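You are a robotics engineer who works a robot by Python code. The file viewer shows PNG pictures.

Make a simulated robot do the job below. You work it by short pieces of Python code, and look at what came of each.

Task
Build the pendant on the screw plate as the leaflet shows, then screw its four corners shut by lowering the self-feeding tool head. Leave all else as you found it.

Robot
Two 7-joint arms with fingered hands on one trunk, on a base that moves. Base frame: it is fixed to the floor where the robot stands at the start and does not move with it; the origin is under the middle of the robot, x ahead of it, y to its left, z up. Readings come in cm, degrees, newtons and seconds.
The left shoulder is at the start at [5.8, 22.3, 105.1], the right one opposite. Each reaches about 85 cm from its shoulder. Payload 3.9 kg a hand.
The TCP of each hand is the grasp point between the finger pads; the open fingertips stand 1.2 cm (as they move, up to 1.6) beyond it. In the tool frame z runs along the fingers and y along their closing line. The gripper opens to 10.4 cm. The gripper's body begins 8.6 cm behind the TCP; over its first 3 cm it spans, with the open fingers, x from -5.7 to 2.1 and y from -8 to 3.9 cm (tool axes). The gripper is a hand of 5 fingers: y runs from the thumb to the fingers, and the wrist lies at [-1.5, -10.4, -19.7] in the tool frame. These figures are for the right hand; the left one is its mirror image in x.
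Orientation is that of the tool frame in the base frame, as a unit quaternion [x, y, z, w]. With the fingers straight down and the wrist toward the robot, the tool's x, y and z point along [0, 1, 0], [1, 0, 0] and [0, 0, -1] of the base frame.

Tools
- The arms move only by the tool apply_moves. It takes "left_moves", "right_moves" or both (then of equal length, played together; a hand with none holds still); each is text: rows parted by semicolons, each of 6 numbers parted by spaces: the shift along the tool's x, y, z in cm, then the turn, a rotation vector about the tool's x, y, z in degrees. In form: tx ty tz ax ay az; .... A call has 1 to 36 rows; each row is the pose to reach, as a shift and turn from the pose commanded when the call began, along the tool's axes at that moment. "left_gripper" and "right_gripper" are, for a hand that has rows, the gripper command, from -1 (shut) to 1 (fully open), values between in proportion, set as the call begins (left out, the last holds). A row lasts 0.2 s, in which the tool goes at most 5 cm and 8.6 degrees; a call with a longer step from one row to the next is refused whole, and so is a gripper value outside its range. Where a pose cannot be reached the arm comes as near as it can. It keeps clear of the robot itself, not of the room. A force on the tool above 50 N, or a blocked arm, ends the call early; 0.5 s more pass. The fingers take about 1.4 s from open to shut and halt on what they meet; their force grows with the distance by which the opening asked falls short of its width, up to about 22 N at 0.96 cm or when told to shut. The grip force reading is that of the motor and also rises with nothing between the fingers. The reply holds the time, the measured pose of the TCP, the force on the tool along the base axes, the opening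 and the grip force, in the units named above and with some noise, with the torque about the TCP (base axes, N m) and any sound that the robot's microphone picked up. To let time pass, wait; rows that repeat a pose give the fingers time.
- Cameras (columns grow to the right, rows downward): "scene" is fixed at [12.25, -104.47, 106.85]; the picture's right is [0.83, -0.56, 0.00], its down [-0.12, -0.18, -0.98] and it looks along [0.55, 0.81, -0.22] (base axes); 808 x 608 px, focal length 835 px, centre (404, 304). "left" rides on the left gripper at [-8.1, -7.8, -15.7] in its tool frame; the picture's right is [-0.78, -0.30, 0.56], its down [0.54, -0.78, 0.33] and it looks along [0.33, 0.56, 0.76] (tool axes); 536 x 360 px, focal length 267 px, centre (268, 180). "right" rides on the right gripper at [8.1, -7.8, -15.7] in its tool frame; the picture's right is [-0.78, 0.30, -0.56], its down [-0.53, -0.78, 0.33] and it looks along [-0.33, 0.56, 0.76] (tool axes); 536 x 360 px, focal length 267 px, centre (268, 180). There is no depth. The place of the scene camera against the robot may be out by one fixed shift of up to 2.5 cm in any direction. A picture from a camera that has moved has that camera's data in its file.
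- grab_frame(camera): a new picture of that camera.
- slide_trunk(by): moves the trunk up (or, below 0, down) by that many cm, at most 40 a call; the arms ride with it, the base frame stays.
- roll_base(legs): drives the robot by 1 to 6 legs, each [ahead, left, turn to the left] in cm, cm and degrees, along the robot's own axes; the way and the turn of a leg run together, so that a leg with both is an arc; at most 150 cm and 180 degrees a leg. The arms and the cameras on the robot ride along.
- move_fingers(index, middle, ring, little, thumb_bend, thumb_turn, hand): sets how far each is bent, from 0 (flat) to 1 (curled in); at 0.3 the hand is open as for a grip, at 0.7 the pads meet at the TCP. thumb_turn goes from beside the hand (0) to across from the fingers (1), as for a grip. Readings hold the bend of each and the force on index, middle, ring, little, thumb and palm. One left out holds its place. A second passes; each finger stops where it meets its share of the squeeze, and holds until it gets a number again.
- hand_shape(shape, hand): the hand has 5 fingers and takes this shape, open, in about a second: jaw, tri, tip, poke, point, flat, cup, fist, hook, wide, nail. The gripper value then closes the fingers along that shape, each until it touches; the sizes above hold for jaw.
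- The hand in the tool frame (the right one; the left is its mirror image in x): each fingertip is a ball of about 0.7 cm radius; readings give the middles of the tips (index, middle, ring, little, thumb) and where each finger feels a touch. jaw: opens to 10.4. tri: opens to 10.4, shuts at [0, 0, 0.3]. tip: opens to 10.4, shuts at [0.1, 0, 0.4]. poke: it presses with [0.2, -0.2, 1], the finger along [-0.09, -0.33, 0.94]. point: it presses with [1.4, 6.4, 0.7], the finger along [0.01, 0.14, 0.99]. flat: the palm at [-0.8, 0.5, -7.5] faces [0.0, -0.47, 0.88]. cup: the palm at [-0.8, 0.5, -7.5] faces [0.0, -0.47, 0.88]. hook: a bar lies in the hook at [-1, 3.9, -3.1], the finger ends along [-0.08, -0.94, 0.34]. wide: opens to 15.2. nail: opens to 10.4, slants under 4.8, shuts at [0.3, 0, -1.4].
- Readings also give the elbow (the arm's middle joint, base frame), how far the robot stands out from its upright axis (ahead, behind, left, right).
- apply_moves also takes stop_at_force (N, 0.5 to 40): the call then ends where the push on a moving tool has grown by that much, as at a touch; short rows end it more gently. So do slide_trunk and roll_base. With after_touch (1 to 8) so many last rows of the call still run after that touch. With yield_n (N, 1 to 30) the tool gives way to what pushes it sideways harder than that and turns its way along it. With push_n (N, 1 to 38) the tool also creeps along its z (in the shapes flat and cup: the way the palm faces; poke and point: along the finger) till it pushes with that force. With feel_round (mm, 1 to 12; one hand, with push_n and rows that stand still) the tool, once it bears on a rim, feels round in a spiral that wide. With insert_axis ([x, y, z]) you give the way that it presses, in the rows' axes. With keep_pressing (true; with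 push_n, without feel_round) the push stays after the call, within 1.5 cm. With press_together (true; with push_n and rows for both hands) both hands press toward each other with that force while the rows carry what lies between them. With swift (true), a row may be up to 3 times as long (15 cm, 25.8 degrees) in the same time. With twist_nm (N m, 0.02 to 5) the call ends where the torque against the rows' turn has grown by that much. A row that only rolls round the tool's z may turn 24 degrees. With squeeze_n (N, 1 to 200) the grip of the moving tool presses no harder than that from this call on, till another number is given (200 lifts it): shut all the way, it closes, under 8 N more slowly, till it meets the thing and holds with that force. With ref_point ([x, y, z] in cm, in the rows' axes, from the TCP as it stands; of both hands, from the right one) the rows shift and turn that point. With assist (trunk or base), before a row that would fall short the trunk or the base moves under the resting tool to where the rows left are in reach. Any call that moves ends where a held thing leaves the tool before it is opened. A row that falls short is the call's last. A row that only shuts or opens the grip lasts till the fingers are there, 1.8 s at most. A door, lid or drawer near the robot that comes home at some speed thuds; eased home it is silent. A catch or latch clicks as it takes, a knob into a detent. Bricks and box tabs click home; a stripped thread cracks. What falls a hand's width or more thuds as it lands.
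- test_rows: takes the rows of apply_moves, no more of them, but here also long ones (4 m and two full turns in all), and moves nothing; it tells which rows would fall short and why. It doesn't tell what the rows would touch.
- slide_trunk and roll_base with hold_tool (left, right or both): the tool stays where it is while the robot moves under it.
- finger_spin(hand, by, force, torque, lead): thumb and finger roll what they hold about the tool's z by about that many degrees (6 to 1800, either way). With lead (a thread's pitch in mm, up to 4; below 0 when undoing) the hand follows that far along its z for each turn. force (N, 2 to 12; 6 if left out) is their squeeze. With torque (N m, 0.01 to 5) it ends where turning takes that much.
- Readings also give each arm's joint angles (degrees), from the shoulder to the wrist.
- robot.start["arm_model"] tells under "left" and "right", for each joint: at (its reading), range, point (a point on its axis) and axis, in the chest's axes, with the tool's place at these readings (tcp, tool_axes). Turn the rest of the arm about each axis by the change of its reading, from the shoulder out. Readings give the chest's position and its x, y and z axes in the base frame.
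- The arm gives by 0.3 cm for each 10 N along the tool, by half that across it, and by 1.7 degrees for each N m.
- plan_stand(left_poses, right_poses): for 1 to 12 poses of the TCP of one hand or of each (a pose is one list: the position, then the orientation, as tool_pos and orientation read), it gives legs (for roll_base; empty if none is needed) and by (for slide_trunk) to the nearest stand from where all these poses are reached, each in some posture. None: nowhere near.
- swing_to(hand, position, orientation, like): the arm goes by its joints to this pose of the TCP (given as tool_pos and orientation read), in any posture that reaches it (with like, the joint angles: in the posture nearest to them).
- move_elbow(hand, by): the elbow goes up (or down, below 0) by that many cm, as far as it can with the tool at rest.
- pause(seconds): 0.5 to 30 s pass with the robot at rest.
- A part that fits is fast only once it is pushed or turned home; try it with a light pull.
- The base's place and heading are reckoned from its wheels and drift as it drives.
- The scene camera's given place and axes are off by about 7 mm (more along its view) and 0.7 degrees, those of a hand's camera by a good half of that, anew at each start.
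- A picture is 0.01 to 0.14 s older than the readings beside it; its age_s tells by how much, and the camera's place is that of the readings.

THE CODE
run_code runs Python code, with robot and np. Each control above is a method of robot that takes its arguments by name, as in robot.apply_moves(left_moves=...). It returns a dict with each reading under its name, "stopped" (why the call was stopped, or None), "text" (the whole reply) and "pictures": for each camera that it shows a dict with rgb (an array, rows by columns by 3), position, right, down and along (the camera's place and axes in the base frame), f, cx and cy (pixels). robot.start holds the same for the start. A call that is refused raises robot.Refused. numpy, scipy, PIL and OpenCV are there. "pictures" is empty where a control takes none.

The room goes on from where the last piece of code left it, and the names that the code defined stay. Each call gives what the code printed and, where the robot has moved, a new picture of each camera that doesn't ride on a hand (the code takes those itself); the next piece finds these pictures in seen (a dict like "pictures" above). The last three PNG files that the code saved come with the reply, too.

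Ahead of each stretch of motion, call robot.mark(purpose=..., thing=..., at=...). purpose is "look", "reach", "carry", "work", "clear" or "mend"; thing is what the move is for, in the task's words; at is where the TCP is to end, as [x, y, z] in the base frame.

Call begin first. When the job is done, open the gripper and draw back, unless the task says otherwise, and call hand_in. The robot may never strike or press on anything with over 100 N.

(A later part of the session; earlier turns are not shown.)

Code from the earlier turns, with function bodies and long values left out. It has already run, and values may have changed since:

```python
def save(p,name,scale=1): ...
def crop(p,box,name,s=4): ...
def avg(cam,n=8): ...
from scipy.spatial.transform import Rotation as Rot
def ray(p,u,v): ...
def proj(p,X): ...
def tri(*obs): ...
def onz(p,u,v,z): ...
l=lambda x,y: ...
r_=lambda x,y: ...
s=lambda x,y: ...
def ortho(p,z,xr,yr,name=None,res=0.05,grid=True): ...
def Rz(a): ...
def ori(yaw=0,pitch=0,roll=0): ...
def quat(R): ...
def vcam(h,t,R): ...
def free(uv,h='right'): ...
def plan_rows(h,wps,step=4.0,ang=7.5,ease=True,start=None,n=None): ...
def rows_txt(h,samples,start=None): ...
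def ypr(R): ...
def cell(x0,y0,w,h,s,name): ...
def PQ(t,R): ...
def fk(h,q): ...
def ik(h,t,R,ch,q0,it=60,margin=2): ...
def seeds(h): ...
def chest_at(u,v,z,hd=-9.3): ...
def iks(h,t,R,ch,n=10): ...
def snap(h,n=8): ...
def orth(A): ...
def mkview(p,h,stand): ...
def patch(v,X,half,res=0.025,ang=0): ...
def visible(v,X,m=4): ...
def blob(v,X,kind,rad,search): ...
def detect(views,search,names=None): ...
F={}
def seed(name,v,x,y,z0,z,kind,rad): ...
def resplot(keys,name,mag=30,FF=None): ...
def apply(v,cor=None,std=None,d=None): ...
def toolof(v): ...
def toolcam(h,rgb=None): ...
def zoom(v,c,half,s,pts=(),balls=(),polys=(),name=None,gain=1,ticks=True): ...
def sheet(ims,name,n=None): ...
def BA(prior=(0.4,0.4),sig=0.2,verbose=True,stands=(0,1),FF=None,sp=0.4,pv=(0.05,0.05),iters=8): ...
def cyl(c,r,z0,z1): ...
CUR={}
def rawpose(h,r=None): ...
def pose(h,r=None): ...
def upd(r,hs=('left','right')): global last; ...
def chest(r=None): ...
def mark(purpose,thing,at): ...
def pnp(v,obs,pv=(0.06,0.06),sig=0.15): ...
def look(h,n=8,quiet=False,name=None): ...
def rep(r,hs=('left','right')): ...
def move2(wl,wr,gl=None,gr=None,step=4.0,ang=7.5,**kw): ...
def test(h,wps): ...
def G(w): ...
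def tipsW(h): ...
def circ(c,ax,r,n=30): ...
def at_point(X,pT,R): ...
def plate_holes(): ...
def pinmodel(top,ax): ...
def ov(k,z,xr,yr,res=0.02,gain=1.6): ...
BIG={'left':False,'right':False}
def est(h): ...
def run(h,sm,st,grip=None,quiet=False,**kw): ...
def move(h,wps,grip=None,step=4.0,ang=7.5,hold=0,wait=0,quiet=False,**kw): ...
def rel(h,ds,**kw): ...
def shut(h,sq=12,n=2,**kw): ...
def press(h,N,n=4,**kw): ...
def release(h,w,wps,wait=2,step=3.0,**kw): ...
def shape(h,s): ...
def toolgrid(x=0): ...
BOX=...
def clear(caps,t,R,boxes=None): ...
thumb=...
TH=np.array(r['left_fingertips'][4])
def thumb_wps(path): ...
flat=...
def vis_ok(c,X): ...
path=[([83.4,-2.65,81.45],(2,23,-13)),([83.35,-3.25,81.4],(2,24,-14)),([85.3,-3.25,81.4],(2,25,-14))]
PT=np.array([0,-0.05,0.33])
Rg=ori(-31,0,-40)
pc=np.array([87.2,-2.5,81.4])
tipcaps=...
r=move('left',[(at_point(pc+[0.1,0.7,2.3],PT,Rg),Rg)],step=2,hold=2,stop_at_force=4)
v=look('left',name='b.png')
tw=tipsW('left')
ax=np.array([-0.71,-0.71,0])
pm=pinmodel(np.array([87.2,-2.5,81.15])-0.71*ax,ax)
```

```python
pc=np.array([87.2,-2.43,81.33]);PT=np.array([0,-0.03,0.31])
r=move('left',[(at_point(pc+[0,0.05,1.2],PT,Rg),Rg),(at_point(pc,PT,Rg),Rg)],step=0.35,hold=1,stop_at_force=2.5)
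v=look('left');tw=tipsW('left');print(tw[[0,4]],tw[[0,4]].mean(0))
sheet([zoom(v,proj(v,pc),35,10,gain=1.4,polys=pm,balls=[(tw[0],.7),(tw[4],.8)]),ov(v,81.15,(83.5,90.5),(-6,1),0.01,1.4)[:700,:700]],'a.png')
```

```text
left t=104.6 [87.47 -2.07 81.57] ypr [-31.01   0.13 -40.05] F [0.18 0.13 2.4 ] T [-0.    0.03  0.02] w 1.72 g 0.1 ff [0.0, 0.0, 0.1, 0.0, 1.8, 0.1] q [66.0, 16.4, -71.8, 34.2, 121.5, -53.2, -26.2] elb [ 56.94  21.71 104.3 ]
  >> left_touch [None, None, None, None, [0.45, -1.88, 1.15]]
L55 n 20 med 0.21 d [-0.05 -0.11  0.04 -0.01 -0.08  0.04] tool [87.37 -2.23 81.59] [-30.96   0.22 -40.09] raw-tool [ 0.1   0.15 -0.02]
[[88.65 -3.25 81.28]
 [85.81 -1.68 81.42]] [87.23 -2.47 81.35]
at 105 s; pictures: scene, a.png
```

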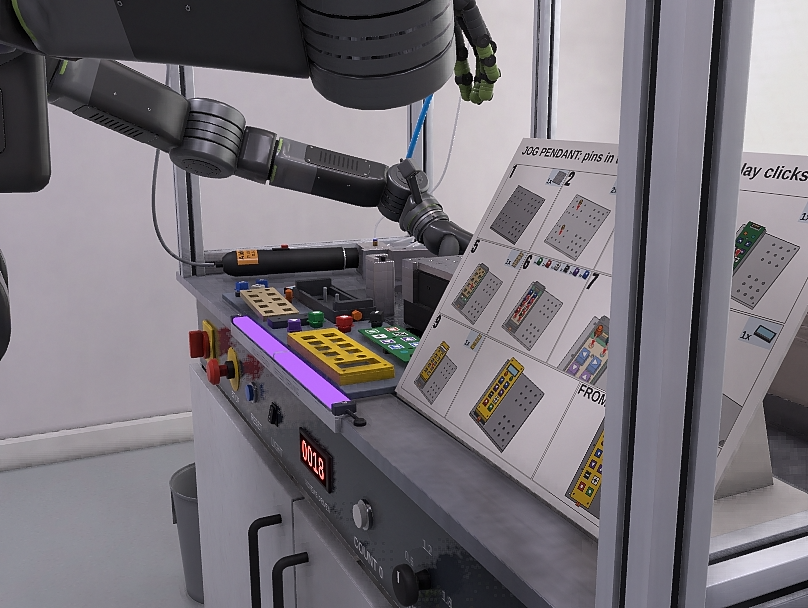

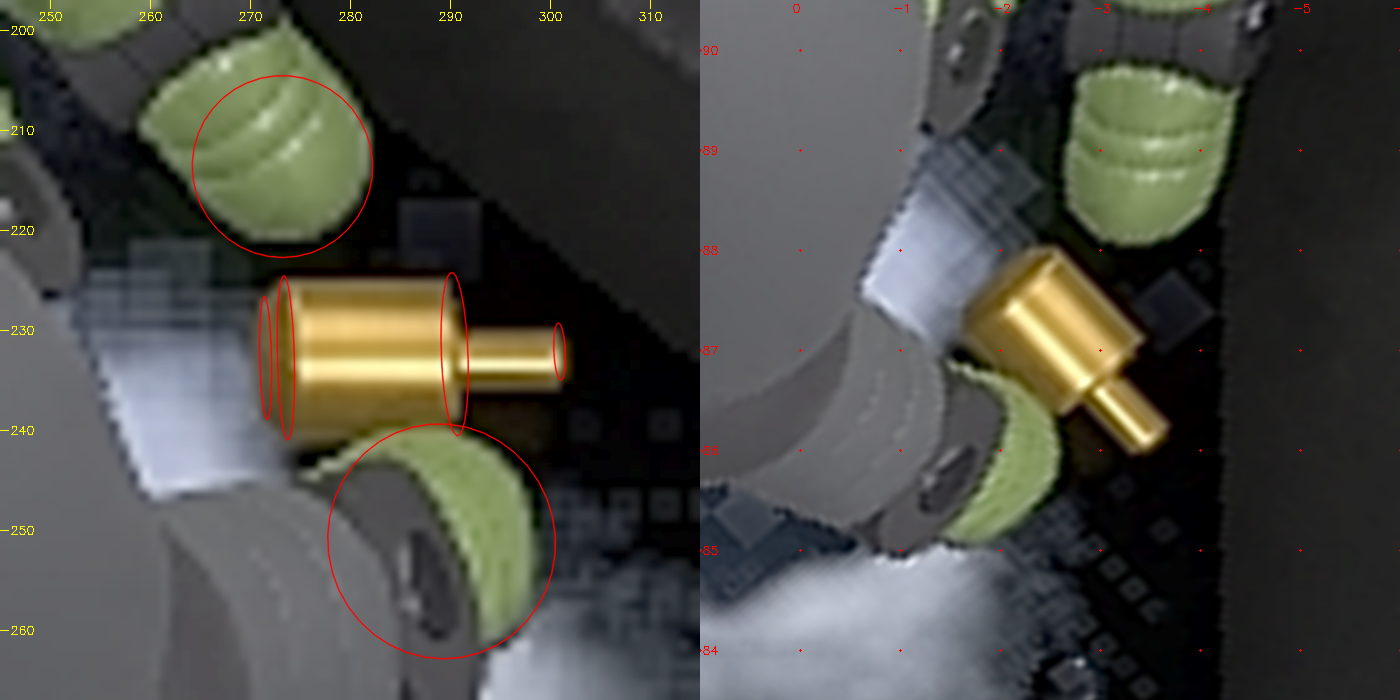

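```python
r=rel('left',[[0,0,0.1]],quiet=True)
r=shut('left',12,n=3)
v=look('left');tw=tipsW('left');t,R=pose('left')
sheet([zoom(v,proj(v,pc),35,10,gain=1.4,polys=pm,balls=[(tw[0],.7),(tw[4],.8)]),ov(v,81.15,(83.5,90.5),(-6,1),0.01,1.4)[:700,:700]],'a.png')
```

```text
left t=107.6 [87.25 -2.15 81.63] ypr [-31.1    0.32 -39.97] F [ 0.03 -0.2   3.  ] T [0.03 0.02 0.  ] w 0.65 g 4.9 ff [5.6, 0.0, 0.0, 0.0, 5.7, 0.0] q [66.0, 16.9, -71.9, 35.3, 121.3, -52.9, -25.5] elb [ 57.07  21.97 104.08]
  >> left_mean force [0.03, 0.1, 1.12]
  >> left_touch [[-0.02, 0.32, 0.52], None, None, None, [0.04, -0.59, 0.49]]
[[-0.19, 0.7, 0.31], [0.86, -0.29, -5.53], [2.37, -0.67, -6.42], [3.63, -0.78, -6.92], [-0.11, -0.97, 0.25]]
L56 n 20 med 0.19 d [-0.07 -0.14  0.03 -0.04 -0.04  0.03] tool [87.29 -2.27 81.77] [-30.97   0.26 -40.06] raw-tool [-0.05  0.12 -0.14]
at 108 s; pictures: scene, a.png
```

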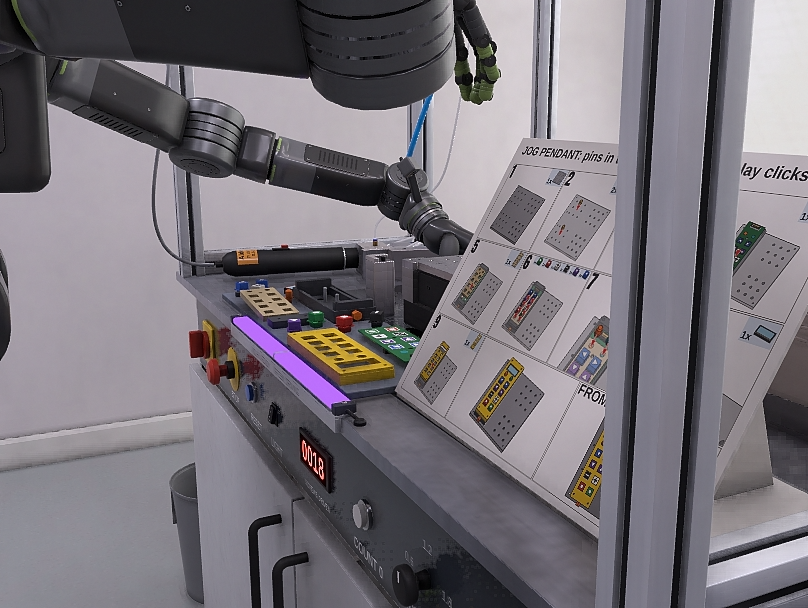

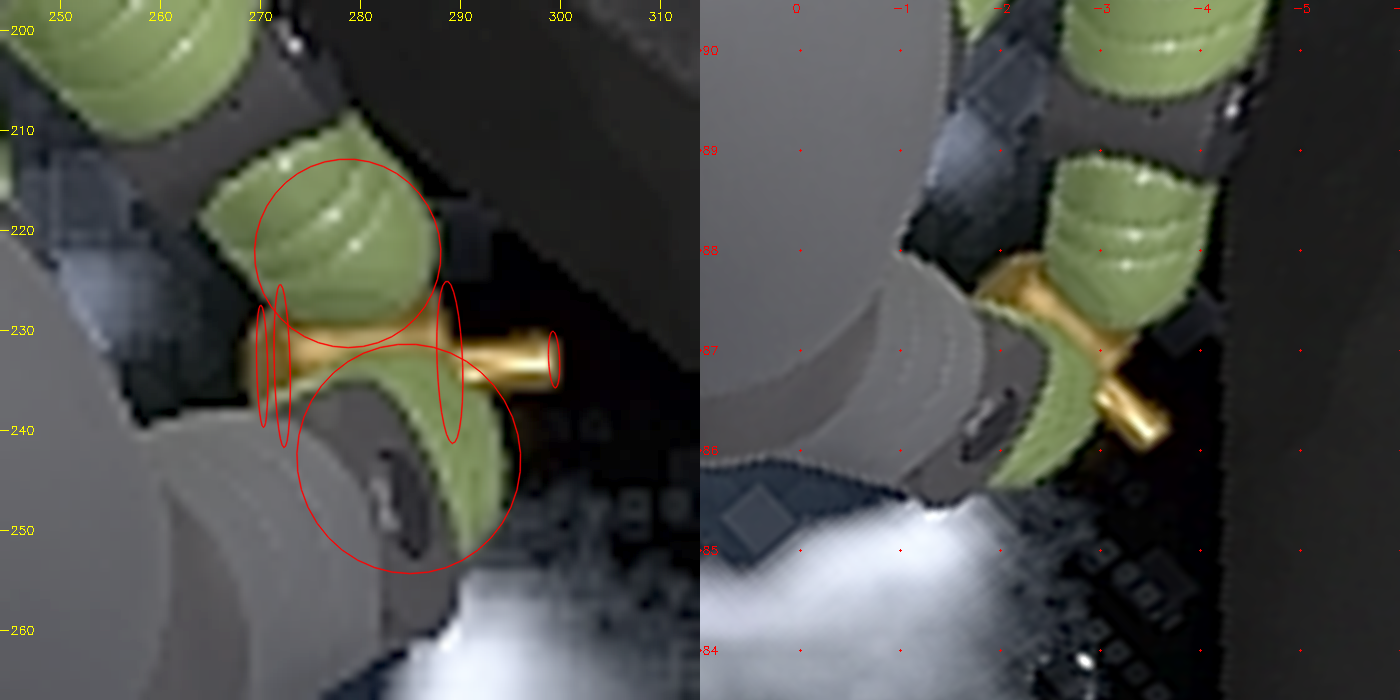

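```python
def opengrip(h,w,n=1,maxit=3):
    for i in range(maxit):
        st=est(h);r=run(h,[st]*n,st,G(w),quiet=True)
        print('open',r['time'],r[h+'_grip_width'],r[h+'_grasp_force'],r[h+'_finger forces'],r[h+'_fingertips'][0],r[h+'_fingertips'][4])
        if r[h+'_grip_width']>w-0.35 and r[h+'_grasp_force']<1: break
    return r
r=opengrip('left',1.7)
r=rel('left',[[0,0,-0.33]],step=0.15,stop_at_force=3,hold=1)
v=look('left');print(tipsW('left')[[0,4]])
sheet([zoom(v,proj(v,pc),35,10,gain=1.4,polys=pm)],'a.png')
```

```text
open 109.0 1.56 0.1 [0.1, 0.1, 0.1, 0.1, 0.0, 0.0] [-0.03, 1.48, 0.42] [-0.08, -1.58, 0.35]
STOPPED: stopped in row 4 (left hand): the force on the tool changed by as much as was asked; the commanded pose now lies on the row's line, as far along as the tool got
left t=110.4 [87.41 -2.04 81.53] ypr [-30.97   0.22 -40.09] F [-0.23 -0.44  1.3 ] T [0.05 0.01 0.01] w 1.52 g 0.0 ff [0.0, 0.0, 0.0, 0.0, 2.2, 0.0] q [65.9, 16.6, -71.6, 34.4, 121.3, -53.2, -26.1] elb [ 56.69  22.07 104.39]
  >> left_touch [None, None, None, None, [0.52, -1.85, 1.17]]
  >> stopped in row 4 (left hand) the force on the tool changed by as much as was asked; the commanded pose now lies on the row's line, as far along as the tool got
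L57 n 20 med 0.2 d [-0.01 -0.01  0.   -0.02 -0.07  0.04] tool [87.34 -2.18 81.58] [-30.92   0.21 -40.05] raw-tool [ 0.07  0.14 -0.05]
[[88.51 -3.19 81.27]
 [85.84 -1.61 81.35]]
at 110 s; pictures: scene, a.png
```

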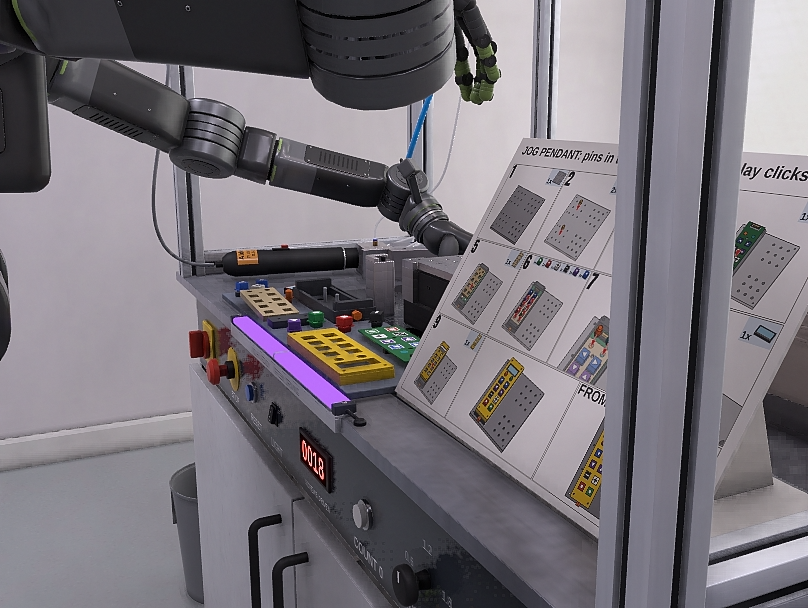

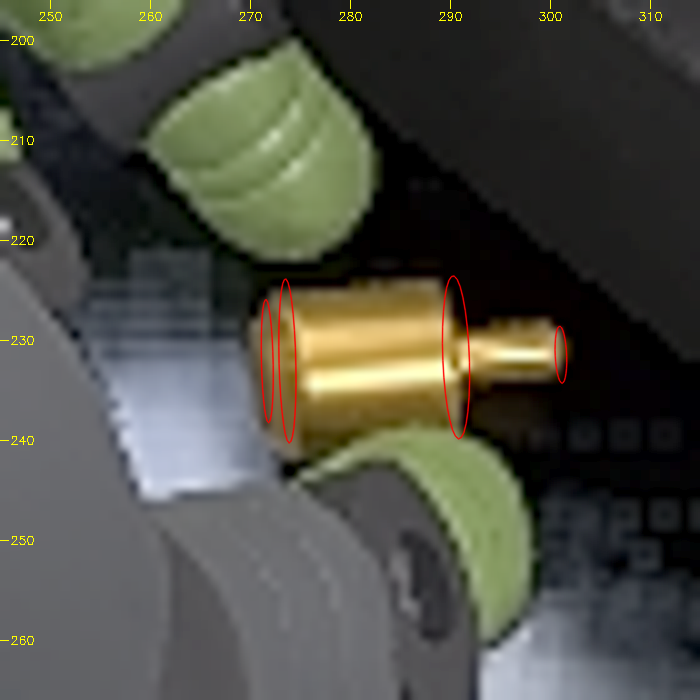

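```python
t,R=est('left')
r=run('left',[(t,R),(t,R),(t+[0,0,-0.05],R),(t+[0,0,-0.05],R)],(t,R),-1,squeeze_n=9)
r=shut('left',9,n=1)
v=look('left');t,R=pose('left');print(tipsW('left')[[0,4]])
r=move('left',[(t+[0,0.3,1.6],R)],step=0.6)
v2=look('left');print(r['left_fingertips'])
sheet([zoom(v,proj(v,pc),25,14,gain=1.4,polys=pm),zoom(v2,proj(v,pc),25,14,gain=1.4)],'a.png')
```

```text
left t=112.0 [87.38 -2.05 81.48] ypr [-31.04   0.19 -39.91] F [ 0.23 -0.17  1.  ] T [-0.    0.03  0.02] w 0.78 g 3.7 ff [3.9, 0.0, 0.1, 0.0, 4.8, 0.0] q [65.9, 16.6, -71.6, 34.5, 121.3, -53.2, -26.1] elb [ 57.12  21.62 104.05]
  >> left_touch [[0.0, 0.6, 0.48], None, None, None, [0.11, -0.65, 0.58]]
left t=112.3 [87.38 -2.05 81.48] ypr [-31.04   0.19 -39.91] F [-0.54  0.22  0.8 ] T [-0.03 -0.   -0.02] w 0.78 g 3.6 ff [3.8, 0.0, 0.0, 0.1, 4.6, 0.1] q [65.9, 16.6, -71.6, 34.5, 121.3, -53.1, -26.1] elb [ 57.12  21.62 104.05]
  >> left_mean force [-0.33, 0.22, 1.4]
  >> left_touch [[0.02, 0.64, 0.49], None, None, None, [0.07, -0.59, 0.58]]
[[-0.08, 1.13, 0.37], [0.68, -0.48, -5.5], [2.55, -0.6, -6.2], [3.59, -0.65, -6.8], [-0.15, -1.05, 0.28]]
L58 n 20 med 0.24 d [-0.01 -0.01  0.01 -0.02 -0.06  0.06] tool [87.32 -2.19 81.53] [-30.97   0.23 -40.03] raw-tool [ 0.07  0.14 -0.05]
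[[88.13 -3.02 81.31]
 [86.26 -1.9  81.41]]
left t=113.5 [87.41 -1.73 83.1 ] ypr [-30.94   0.15 -39.9 ] F [-0.53  0.12  0.9 ] T [ 0.01 -0.02 -0.01] w 0.78 g 3.7 ff [3.6, 0.0, 0.1, 0.0, 3.7, 0.1] q [66.8, 18.7, -71.9, 38.3, 120.3, -53.1, -23.1] elb [ 57.05  23.06 104.89]
  >> left_touch [[0.08, 0.64, 0.51], None, None, None, [-0.03, -0.51, 0.49]]
L59 n 20 med 0.19 d [ 0.05 -0.06  0.03 -0.01 -0.03  0.03] tool [87.37 -1.83 83.13] [-30.95   0.26 -40.02] raw-tool [ 0.04  0.11 -0.03]
[[-0.08, 1.13, 0.37], [0.68, -0.48, -5.5], [2.55, -0.6, -6.2], [3.59, -0.65, -6.8], [-0.15, -1.05, 0.28]]
at 113 s; pictures: scene, a.png
```

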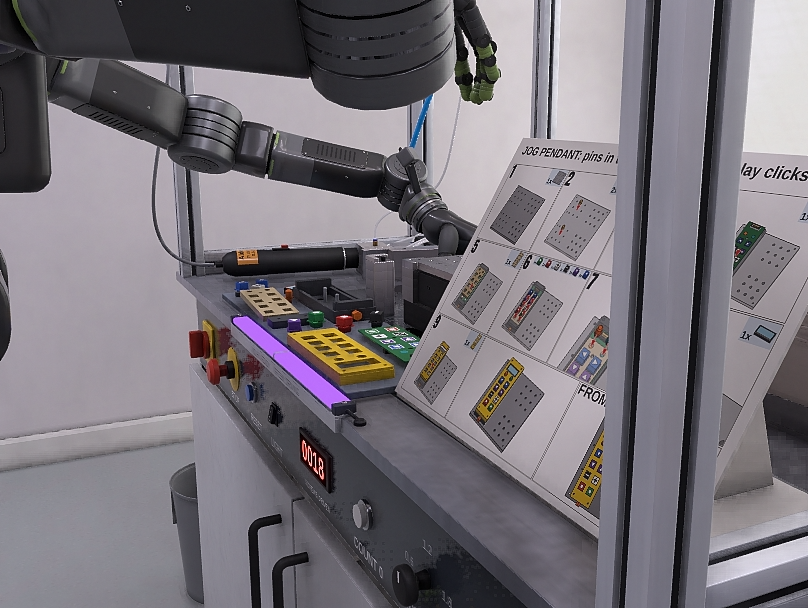

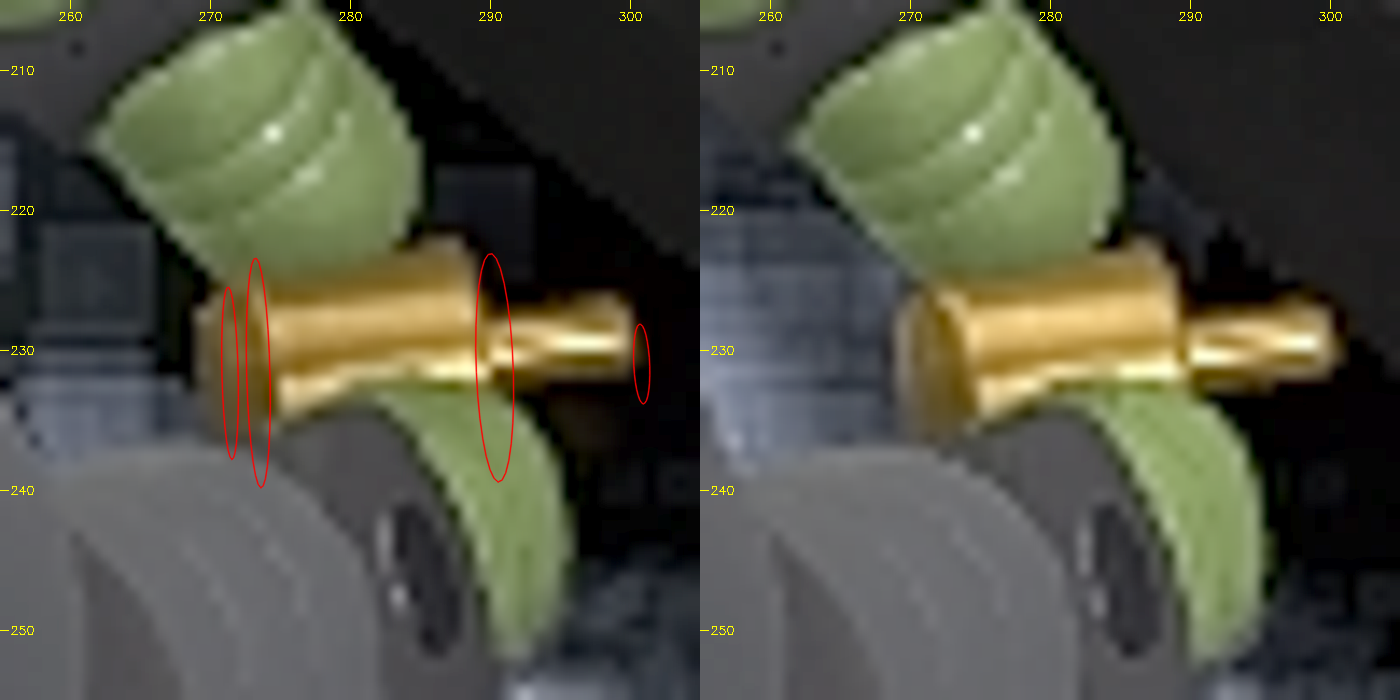

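```python
t,R=v['tool']
topW=onz(v,270.8,231.6,81.15);tipW=onz(v,300,228.8,81.15);print(topW,tipW,np.linalg.norm(tipW-topW))
tipT=R.T@(tipW-t);aT=R.T@(tipW-topW);aT/=np.linalg.norm(aT);print(tipT,aT)
def upright(R,aT):
    a=R@aT;d=np.array([0,0,-1.]);ax=np.cross(a,d);s=np.linalg.norm(ax)
    return Rot.from_rotvec(ax/s*np.arctan2(s,a@d)).as_matrix()@R
Rp=upright(ori(-80,0,50),aT);print(ypr(Rp))
hN,hF=plate_holes();print(hN,hF)
mark('carry','second pin',at_point(hN,tipT,Rp))
wps=[([87,1,88],Rg),([85,0,94],ori(-40,0,-20)),([82.5,-6,95],ori(-65,0,25)),(at_point(hN+[0,0,1.3],tipT,Rp),Rp)]
test('left',wps)
r=move('left',wps,step=3,ang=7,hold=2)
v=look('left',name='b.png');sv=look('scene');t,R=pose('left');print('tip-hole',t+R@tipT-hN)
pm=pinmodel(t+R@(tipT-2.25*aT),R@aT)
sheet([zoom(x,proj(x,t+R@tipT),25,14,polys=pm+[circ(hN,[0,0,1],.22)],gain=1.3) for x in (v,sv)],'a.png')
```

```text
[87.74 -1.97 81.15] [86.29 -3.67 81.15] 2.233665441269686
[-1.13 -0.12  1.45] [-0.76 -0.16  0.63]
[-80.     9.44  50.01]
[81.33 -9.68 89.11] [91.34 -9.72 89.11]
TEST every row is in reach
left t=118.0 [80.91 -9.52 92.04] ypr [-79.89   9.52  49.66] F [-0.33 -0.46  0.  ] T [0. 0. 0.] w 0.61 g 4.0 ff [3.3, 0.0, 0.0, 0.0, 3.4, 0.0] q [75.0, 30.2, -94.6, 105.2, 9.6, -40.2, 18.3] elb [ 56.23  29.01 109.51]
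  >> left_mean force [-0.01, 0.06, -0.12]
  >> left_touch [[-0.07, 0.58, 0.51], None, None, None, [-0.01, -0.55, 0.43]]
L60 n 0 med None d None tool [80.79 -9.61 91.97] [-79.91   9.58  49.64] raw-tool [0.13 0.09 0.07]
tip-hole [-0.14 -0.04  1.07]
at 118 s; pictures: scene, b.png, a.png
```

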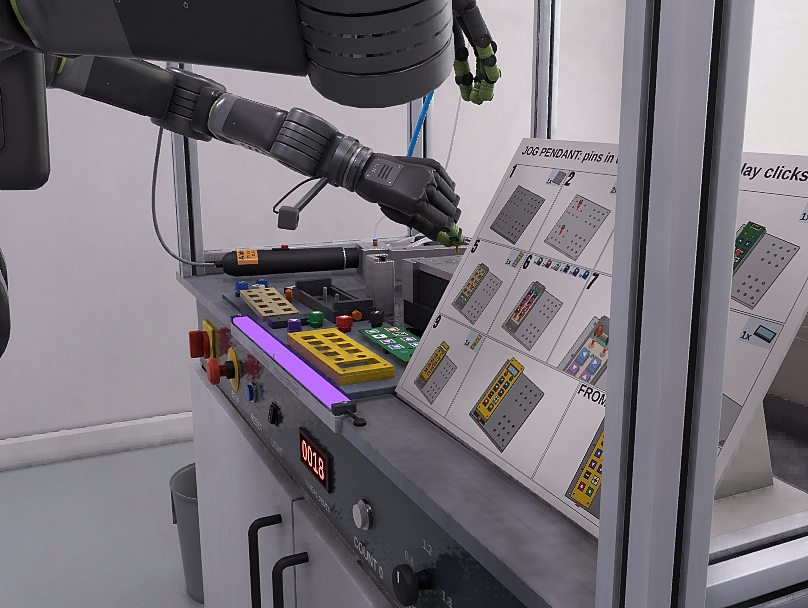

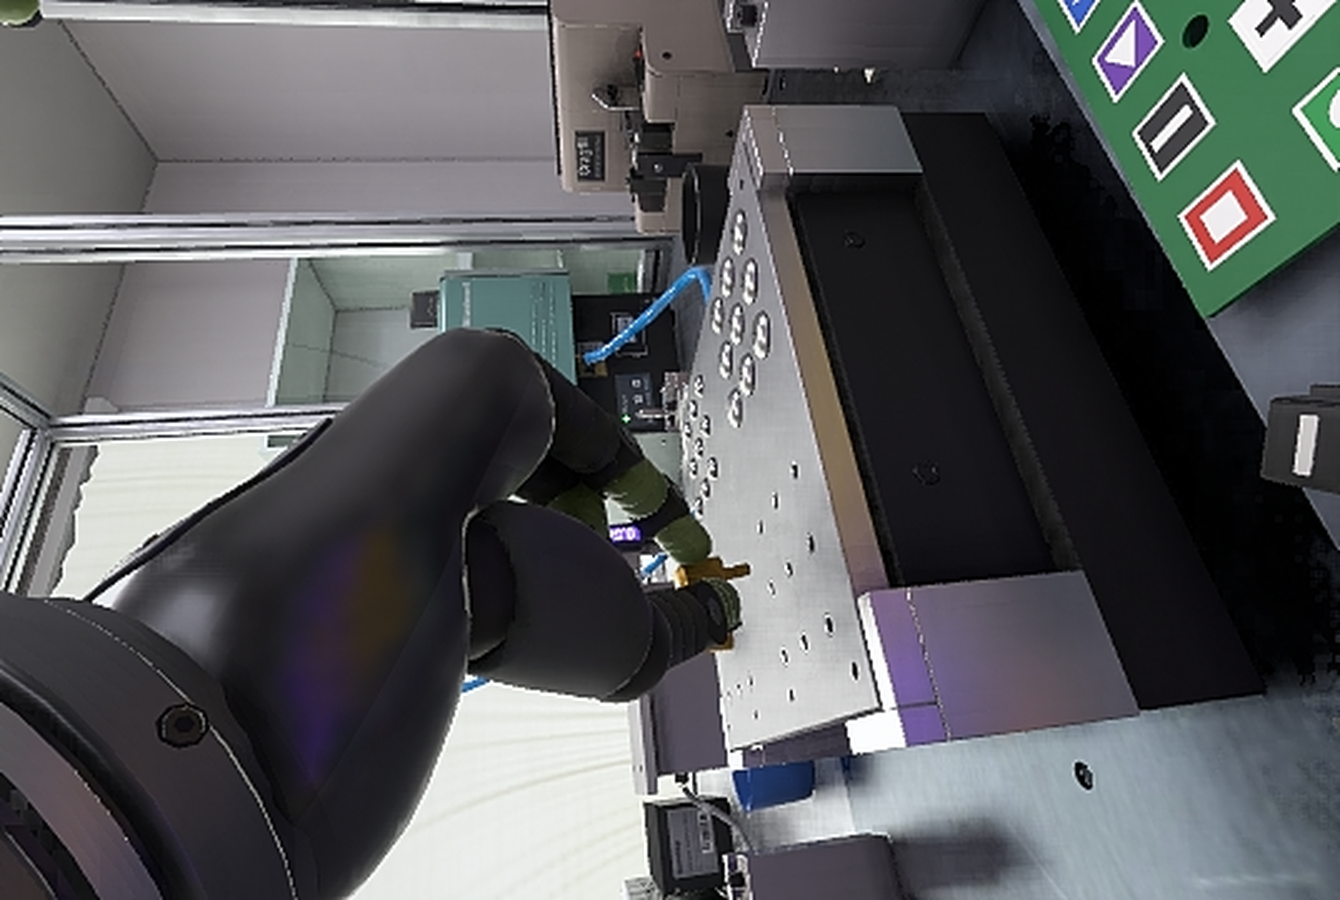

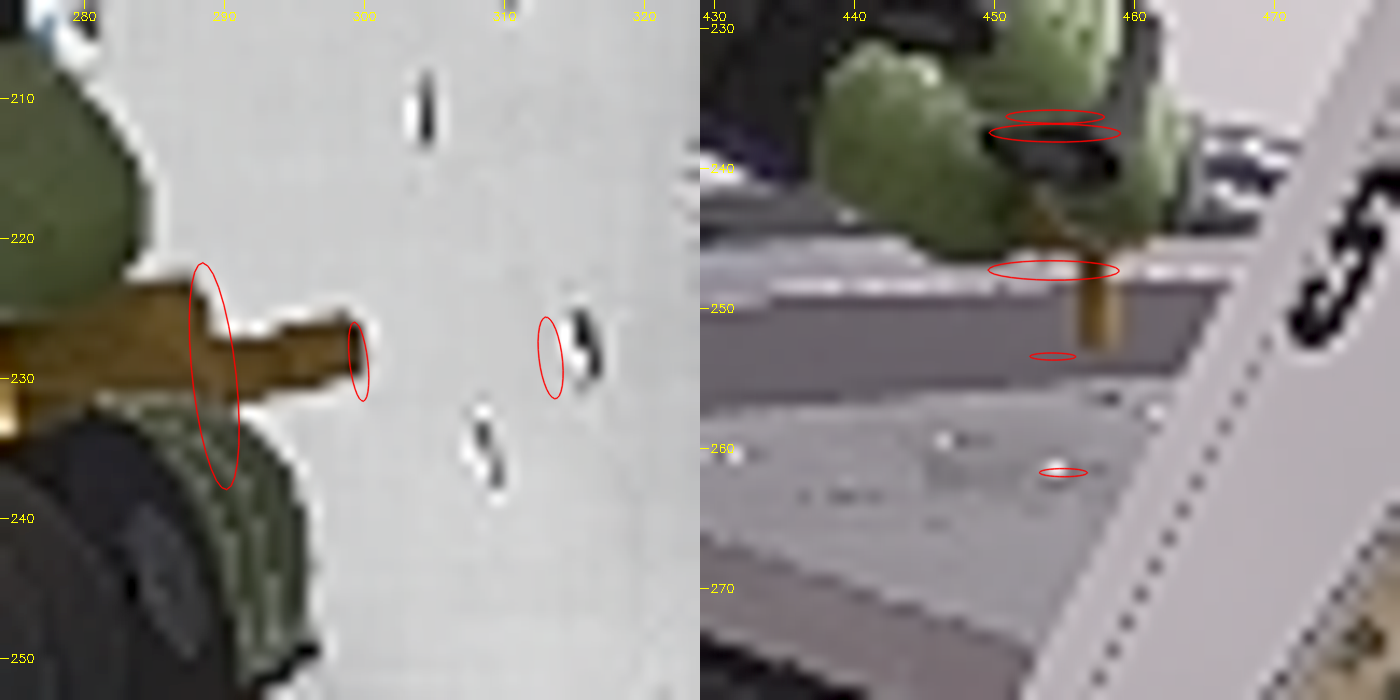

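```python
def cen(v,u,rad=3,sign=-1):
    g=sign*v['rgb'].astype(float).mean(2);x0,y0=int(u[0]),int(u[1]);n=rad+2
    p=g[y0-n:y0+n+1,x0-n:x0+n+1];yy,xx=np.mgrid[y0-n:y0+n+1,x0-n:x0+n+1]+0.5
    m=np.hypot(xx-u[0],yy-u[1])<=rad+0.5;bg=np.median(p);w=np.clip(p-bg-0.2*(p[m].max()-bg),0,None)*m
    return np.array([(xx*w).sum(),(yy*w).sum()])/w.sum()
def reg(v,names,shift,rad=4,pv=(0.12,0.1)):
    ob={n:cen(v,proj(v,F[n]['X'])+shift,rad) for n in names}
    e=pnp(v,[(F[n]['X'],o) for n,o in ob.items()],pv=pv,sig=0.3)
    for (n,o),x in zip(ob.items(),e):
        if x<0.7: F[n]['obs'][v['k']]=o
    CUR[v['h']]=v['tool']=toolof(v);print('reg',np.round(e,1),v['d'],CUR[v['h']][0])
HN=['p00','p01','p02','p10','p11','p12','p20','p21','p22','pa']
reg(v,HN+['g1'],np.array([2.3,-0.7]))
sheet([zoom(v,(295,228),15,24,gain=1.3),zoom(sv,(457,251),15,24,gain=1.3)],'a.png')
```

```text
reg [0.3 0.1 0.7 0.1 0.  0.5 0.1 0.2 0.1 0.4 0.2] [0.04 0.04 0.22 0.02 0.03 0.08] [80.83 -9.57 92.19]
at 118 s; pictures: a.png
```

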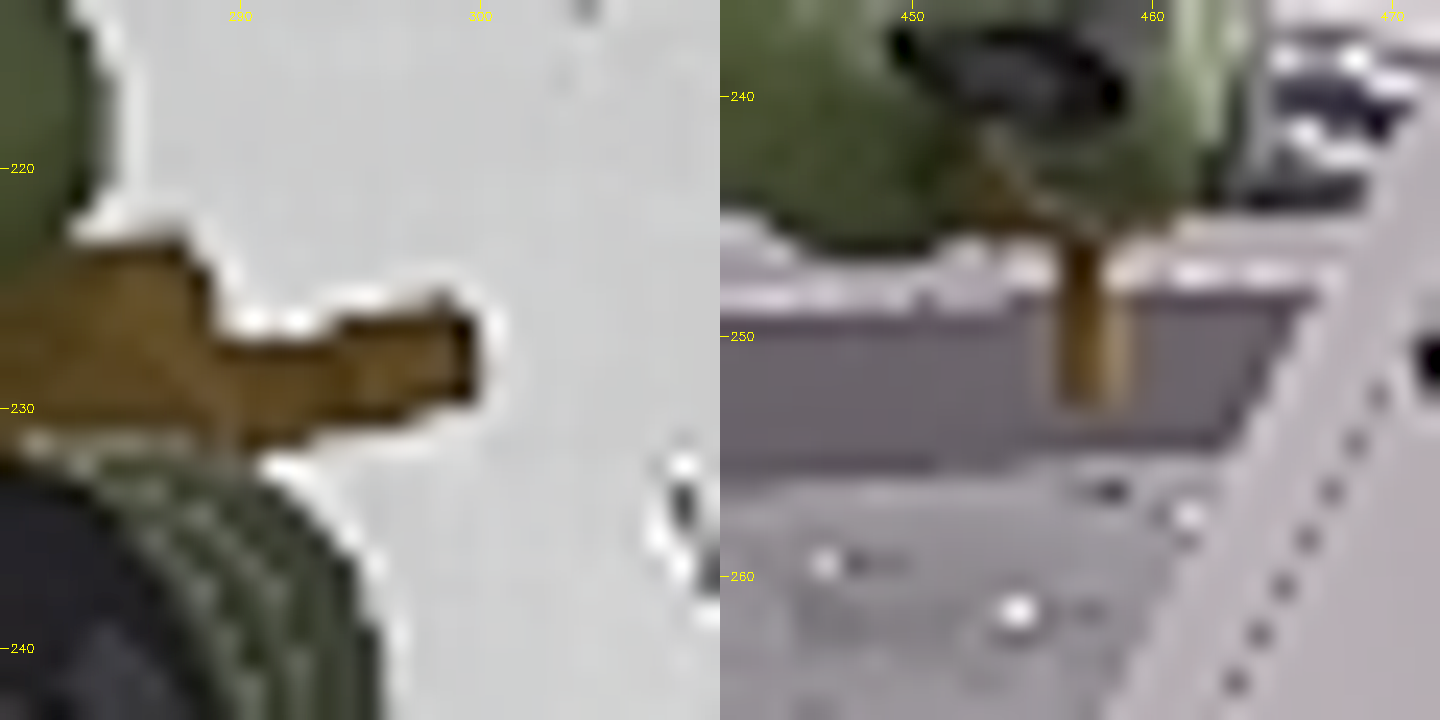

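```python
t,R=pose('left')
tipW,e1=tri((v,299.7,227.8),(sv,457.6,253.2));shW,e2=tri((v,289.3,229.6),(sv,457.35,246.0));a=(tipW-shW);a/=np.linalg.norm(a);print(tipW-hN,e1,e2,a)
tipT=R.T@(tipW-t);aT=R.T@a;Rp=upright(R,aT);print(ypr(Rp))
BIG['left']=False
r=move('left',[(at_point(hN+[0,0,0.35],tipT,Rp),Rp)],step=0.5,hold=3)
v=look('left');sv=look('scene');reg(v,HN+['g1'],cen(v,proj(v,F['p00']['X'])+[1,0],4)-proj(v,F['p00']['X']));t,R=pose('left');print('tip-hole',t+R@tipT-hN)
pm=pinmodel(t+R@(tipT-2.22*aT),R@aT)
sheet([zoom(x,proj(x,t+R@tipT),15,24,polys=pm+[circ(hN,[0,0,1],.22)],gain=1.3) for x in (v,sv)],'a.png')
```

```text
[ 0.29 -0.19  1.16] [0.5, 0.3] [0.1, 0.1] [ 0.02 -0.08 -1.  ]
[-79.94   4.58  49.64]
left t=119.0 [80.59 -9.52 91.4 ] ypr [-79.94   4.69  49.66] F [-0.05 -0.31 -0.2 ] T [0.01 0.03 0.01] w 0.61 g 4.1 ff [3.3, 0.1, 0.0, 0.1, 3.4, 0.1] q [77.5, 28.4, -97.2, 104.7, 13.7, -43.1, 15.2] elb [ 56.6   27.96 110.37]
  >> left_mean force [-0.08, 0.04, -0.05]
  >> left_touch [[-0.03, 0.68, 0.46], None, None, None, [0.01, -0.54, 0.53]]
L62 n 16 med 0.25 d [ 0.07  0.05  0.06 -0.    0.03  0.04] tool [80.76 -9.51 91.41] [-79.91   4.73  49.69] raw-tool [-0.17 -0.01 -0.01]
reg [0.1 0.3 0.2 0.2 0.5 0.1 0.4 2.  0.3 0.3 0. ] [ 0.08  0.04  0.06 -0.    0.05  0.03] [80.77 -9.52 91.41]
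tip-hole [0.2  0.02 0.35]
at 119 s; pictures: scene, a.png
```

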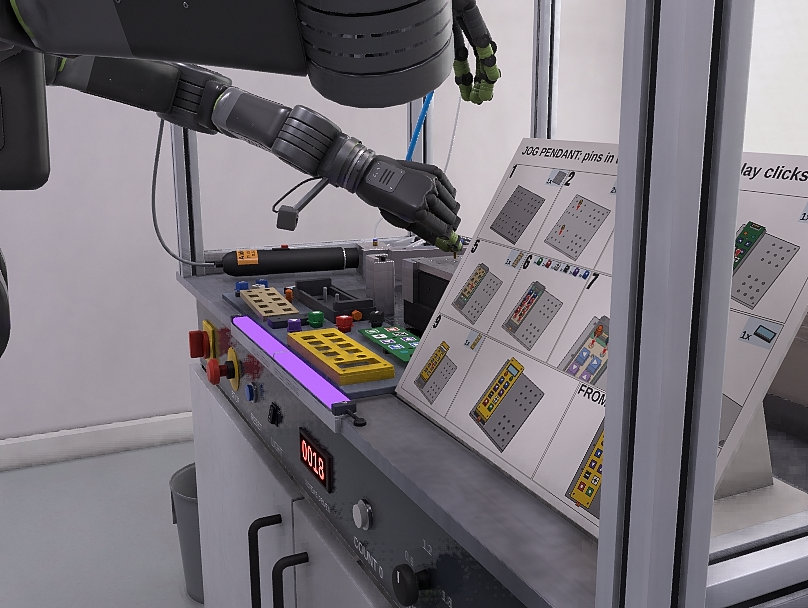

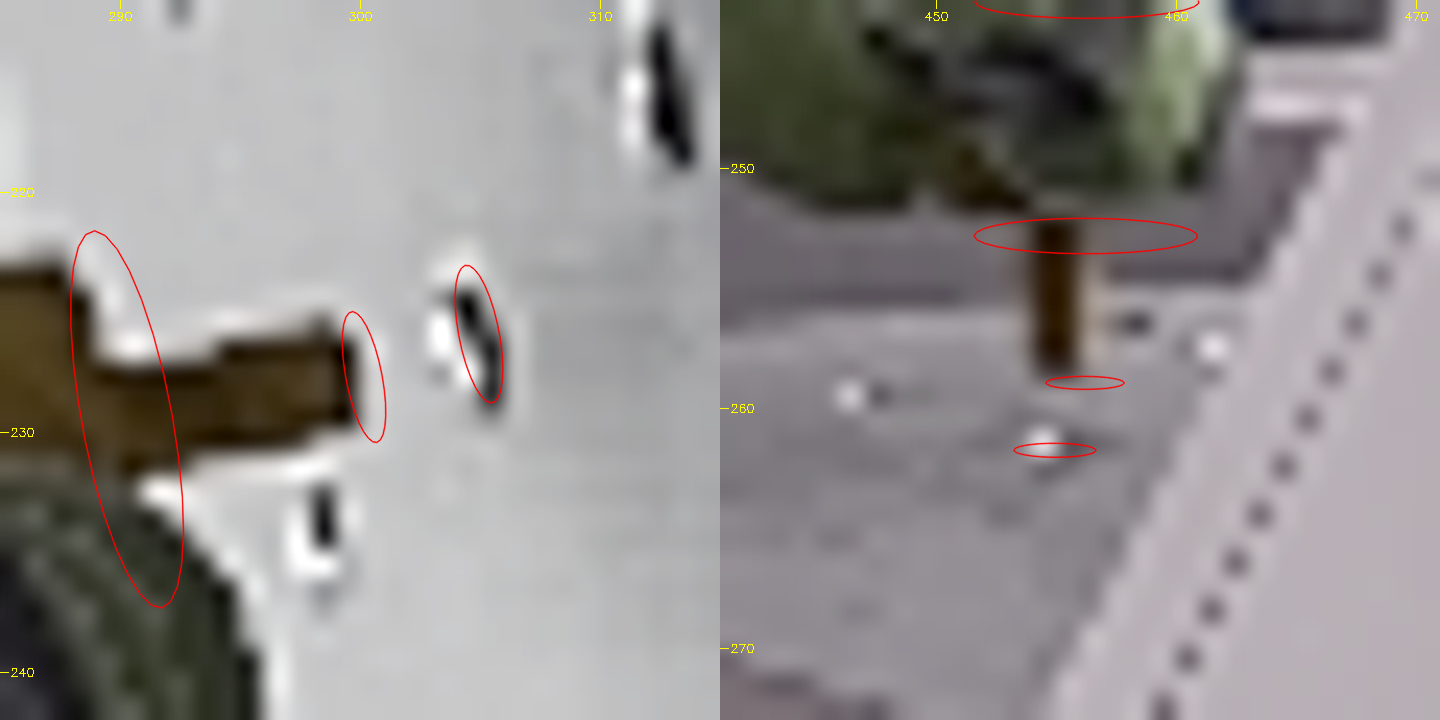

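```python
mark('work','second pin',at_point(hN+[0,0,-0.85],tipT,Rp))
r=rel('left',[[-0.07,-0.01,-0.1],[-0.07,-0.01,-1.35]],step=0.15,stop_at_force=2.5)
v=look('left');sv=look('scene');t,R=pose('left');print('tip-hole',t+R@tipT-hN)
pm=pinmodel(hN+[0,0,1.45],[0,0,-1])
sheet([zoom(x,proj(x,hN+[0,0,.5]),20,18,polys=pm[:3],gain=1.3) for x in (v,sv)],'a.png')
```

```text
left t=121.4 [80.44 -9.61 90.1 ] ypr [-79.99   4.8   49.81] F [-0.35 -0.97  2.3 ] T [-0.01 -0.03  0.04] w 0.5 g 3.9 ff [3.0, 0.0, 0.0, 0.0, 4.9, 0.0] q [75.6, 28.1, -97.1, 103.8, 11.7, -42.6, 15.6] elb [ 56.45  28.1  109.38]
  >> left_touch [[0.14, 0.57, 0.57], None, None, None, [-0.14, -0.82, 0.84]]
L64 n 0 med None d None tool [80.47 -9.65 90.09] [-79.91   4.85  49.71] raw-tool [-0.03  0.03  0.01]
tip-hole [-0.1  -0.11 -0.97]
at 121 s; pictures: scene, a.png
```

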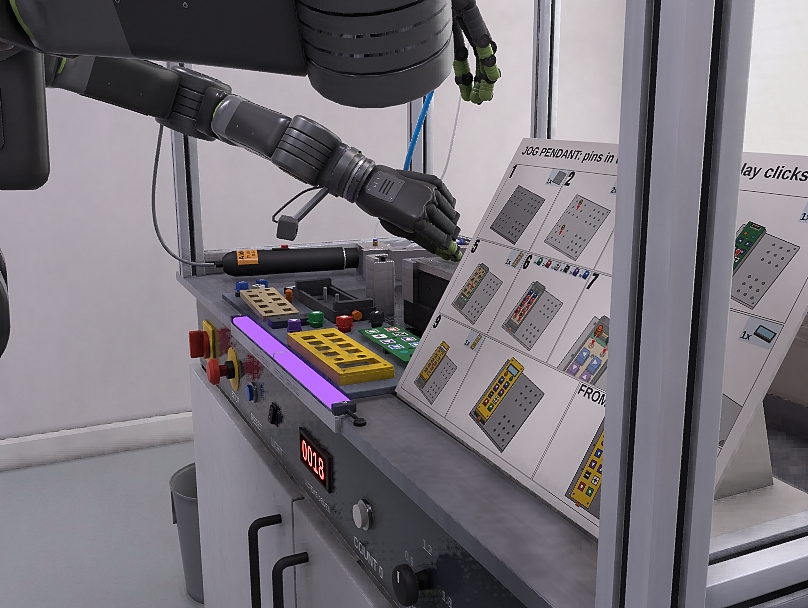

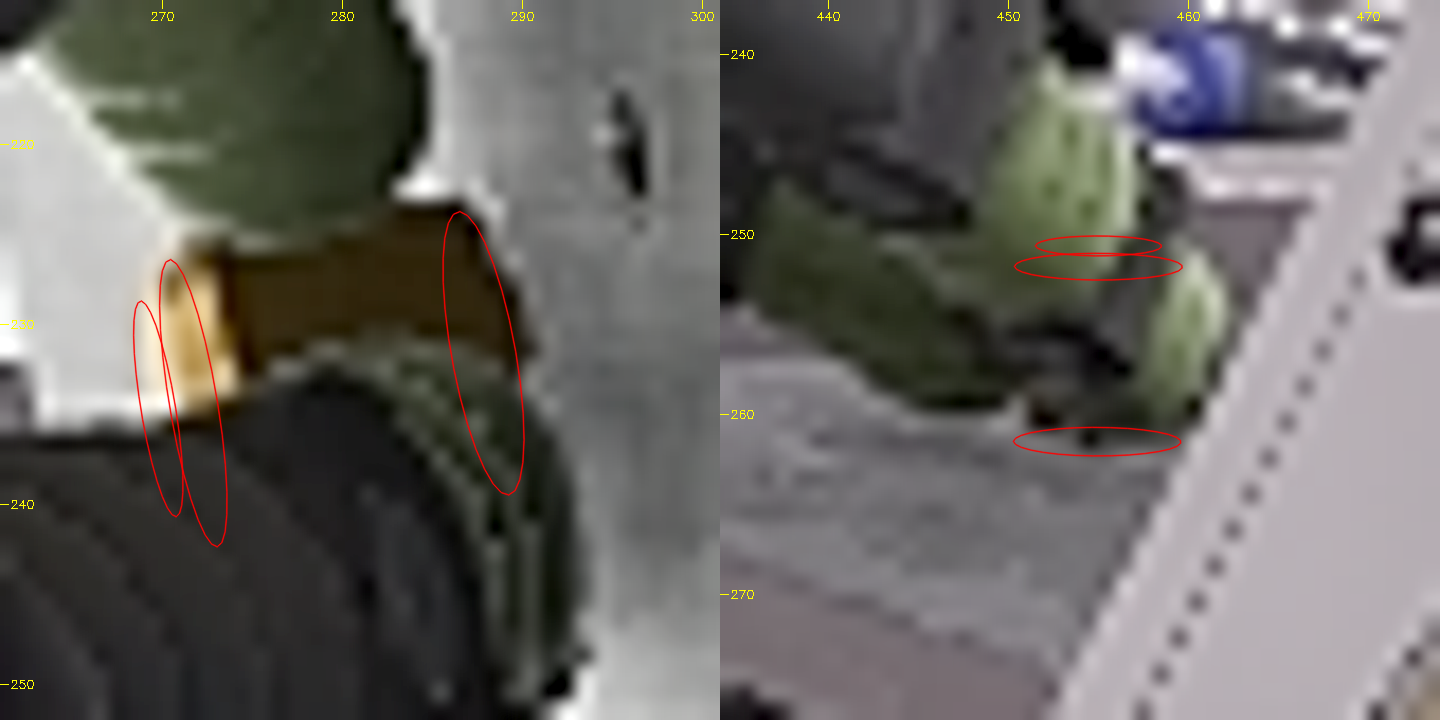

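```python
mark('clear','second pin',[78,-7,95])
r=opengrip('left',2.8)
v=look('left')
sheet([zoom(v,proj(v,hN+[0,0,.5]),30,12,polys=pm[:3],gain=1.3)],'a.png')
```

```text
open 123.2 3.23 0.0 [0.1, 0.1, 0.0, 0.0, 4.1, 0.0] [-0.01, 2.09, 0.45] [0.11, -2.75, 0.32]
L66 n 0 med None d None tool [80.48 -9.57 90.12] [-79.84   4.68  49.78] raw-tool [ 0.08 -0.02  0.06]
at 123 s; pictures: scene, a.png
```

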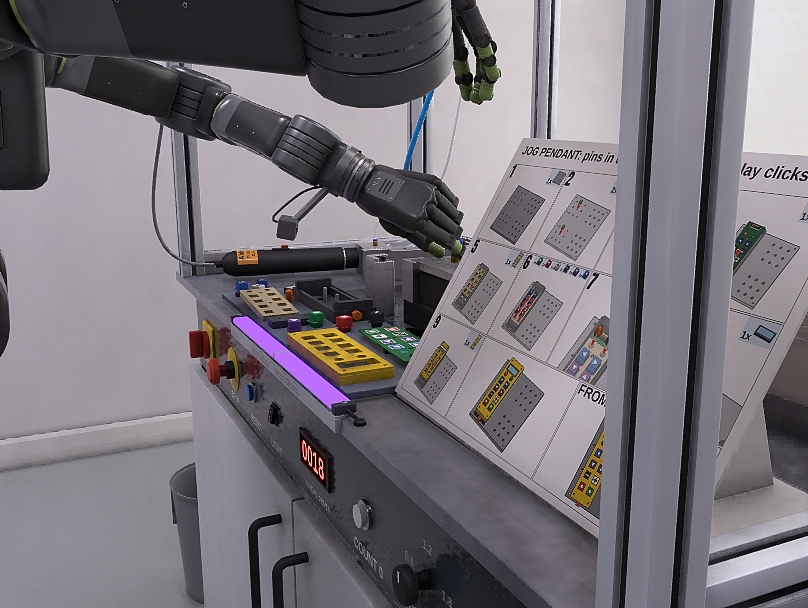

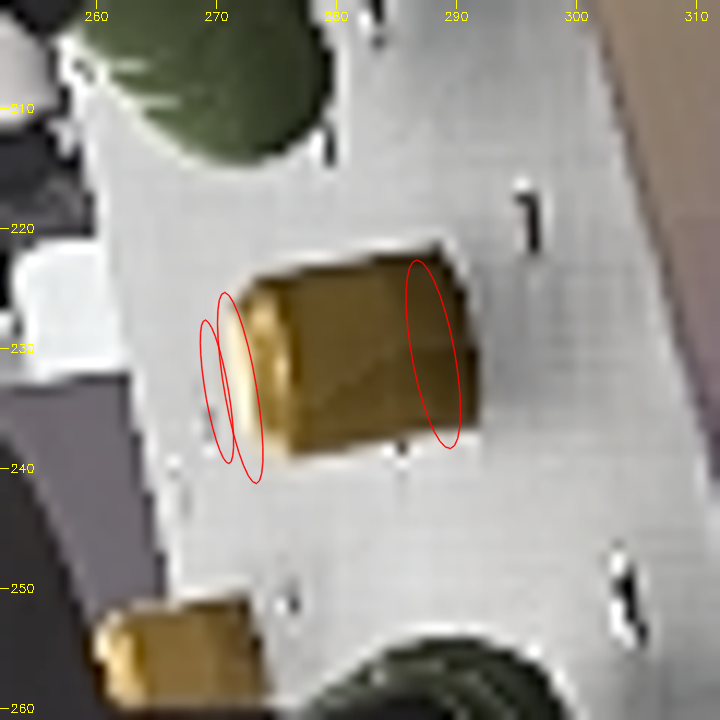

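```python
t,R=pose('left');F['p11']['gone']=True
r=move('left',[(t+[-0.3,0,2.5],R),([76,-4,95],ori(-50,2,30)),([69.6,5.2,94],ori(-0.45))],step=3.5)
mark('reach','bottom shell',[69.6,5.2,82.6])
r=shape('left','tri')
r=move('left',[([69.6,5.2,91],ori(-0.45))],grip=G(7.0),step=0.6,hold=1);print(r['left_fingertips'])
v=look('left',name='b.png');vr=look('right');tw=tipsW('left');print(tw)
sheet([zoom(x,proj(x,hN+[5,0,.5]),40,9,polys=pinmodel(hN+[0,0,1.45],[0,0,-1])[:3]+pinmodel(hF+[0,0,1.45],[0,0,-1])[:3],gain=1.1) for x in (vr,)],'a.png')
```

```text
left t=126.9 [69.69  5.35 93.78] ypr [-0.46  0.31  0.19] F [ 0.58  0.19 -1.  ] T [-0.01 -0.01  0.01] w 2.78 g 0.1 ff [0.0, 0.0, 0.0, 0.1, 0.1, 0.0] q [72.3, 44.8, -76.1, 126.5, 41.9, -89.6, 76.1] elb [ 51.09  35.82 109.6 ]
[[-0.84, 5.91, 0.34], [0.88, 5.19, 0.49], [2.45, -0.7, -5.66], [3.6, -0.76, -6.27], [0.02, -5.84, 0.19]] 9.43
left t=129.3 [69.75  5.38 90.9 ] ypr [-0.46  0.31  0.19] F [-0.22 -0.54 -0.1 ] T [-0.02  0.01 -0.01] w 7.03 g 0.0 ff [0.0, 0.0, 0.0, 0.0, 0.1, 0.0] q [68.8, 44.7, -78.1, 125.4, 37.4, -87.0, 76.6] elb [ 50.9   36.05 108.49]
[[-0.83, 4.19, 0.47], [0.93, 4.14, 0.41], [2.52, -0.73, -5.45], [3.63, -0.8, -6.04], [0.0, -4.31, 0.32]]
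L67 n 17 med 0.12 d [ 0.07  0.04  0.05  0.05 -0.02  0.13] tool [69.65  5.26 90.89] [-0.5   0.4   0.12] raw-tool [0.09 0.12 0.01]
R68 n 39 med 0.1 d [-0.02 -0.06  0.   -0.03 -0.   -0.04] tool [ 68.27 -25.85 110.05] [ 0.06 -2.62  4.62] raw-tool [-0.04  0.04 -0.  ]
[[73.84  4.39 90.45]
 [73.8   6.15 90.51]
 [68.91  7.77 96.34]
 [68.84  8.88 96.94]
 [65.35  5.29 90.54]]
at 129 s; pictures: scene, b.png, a.png
```

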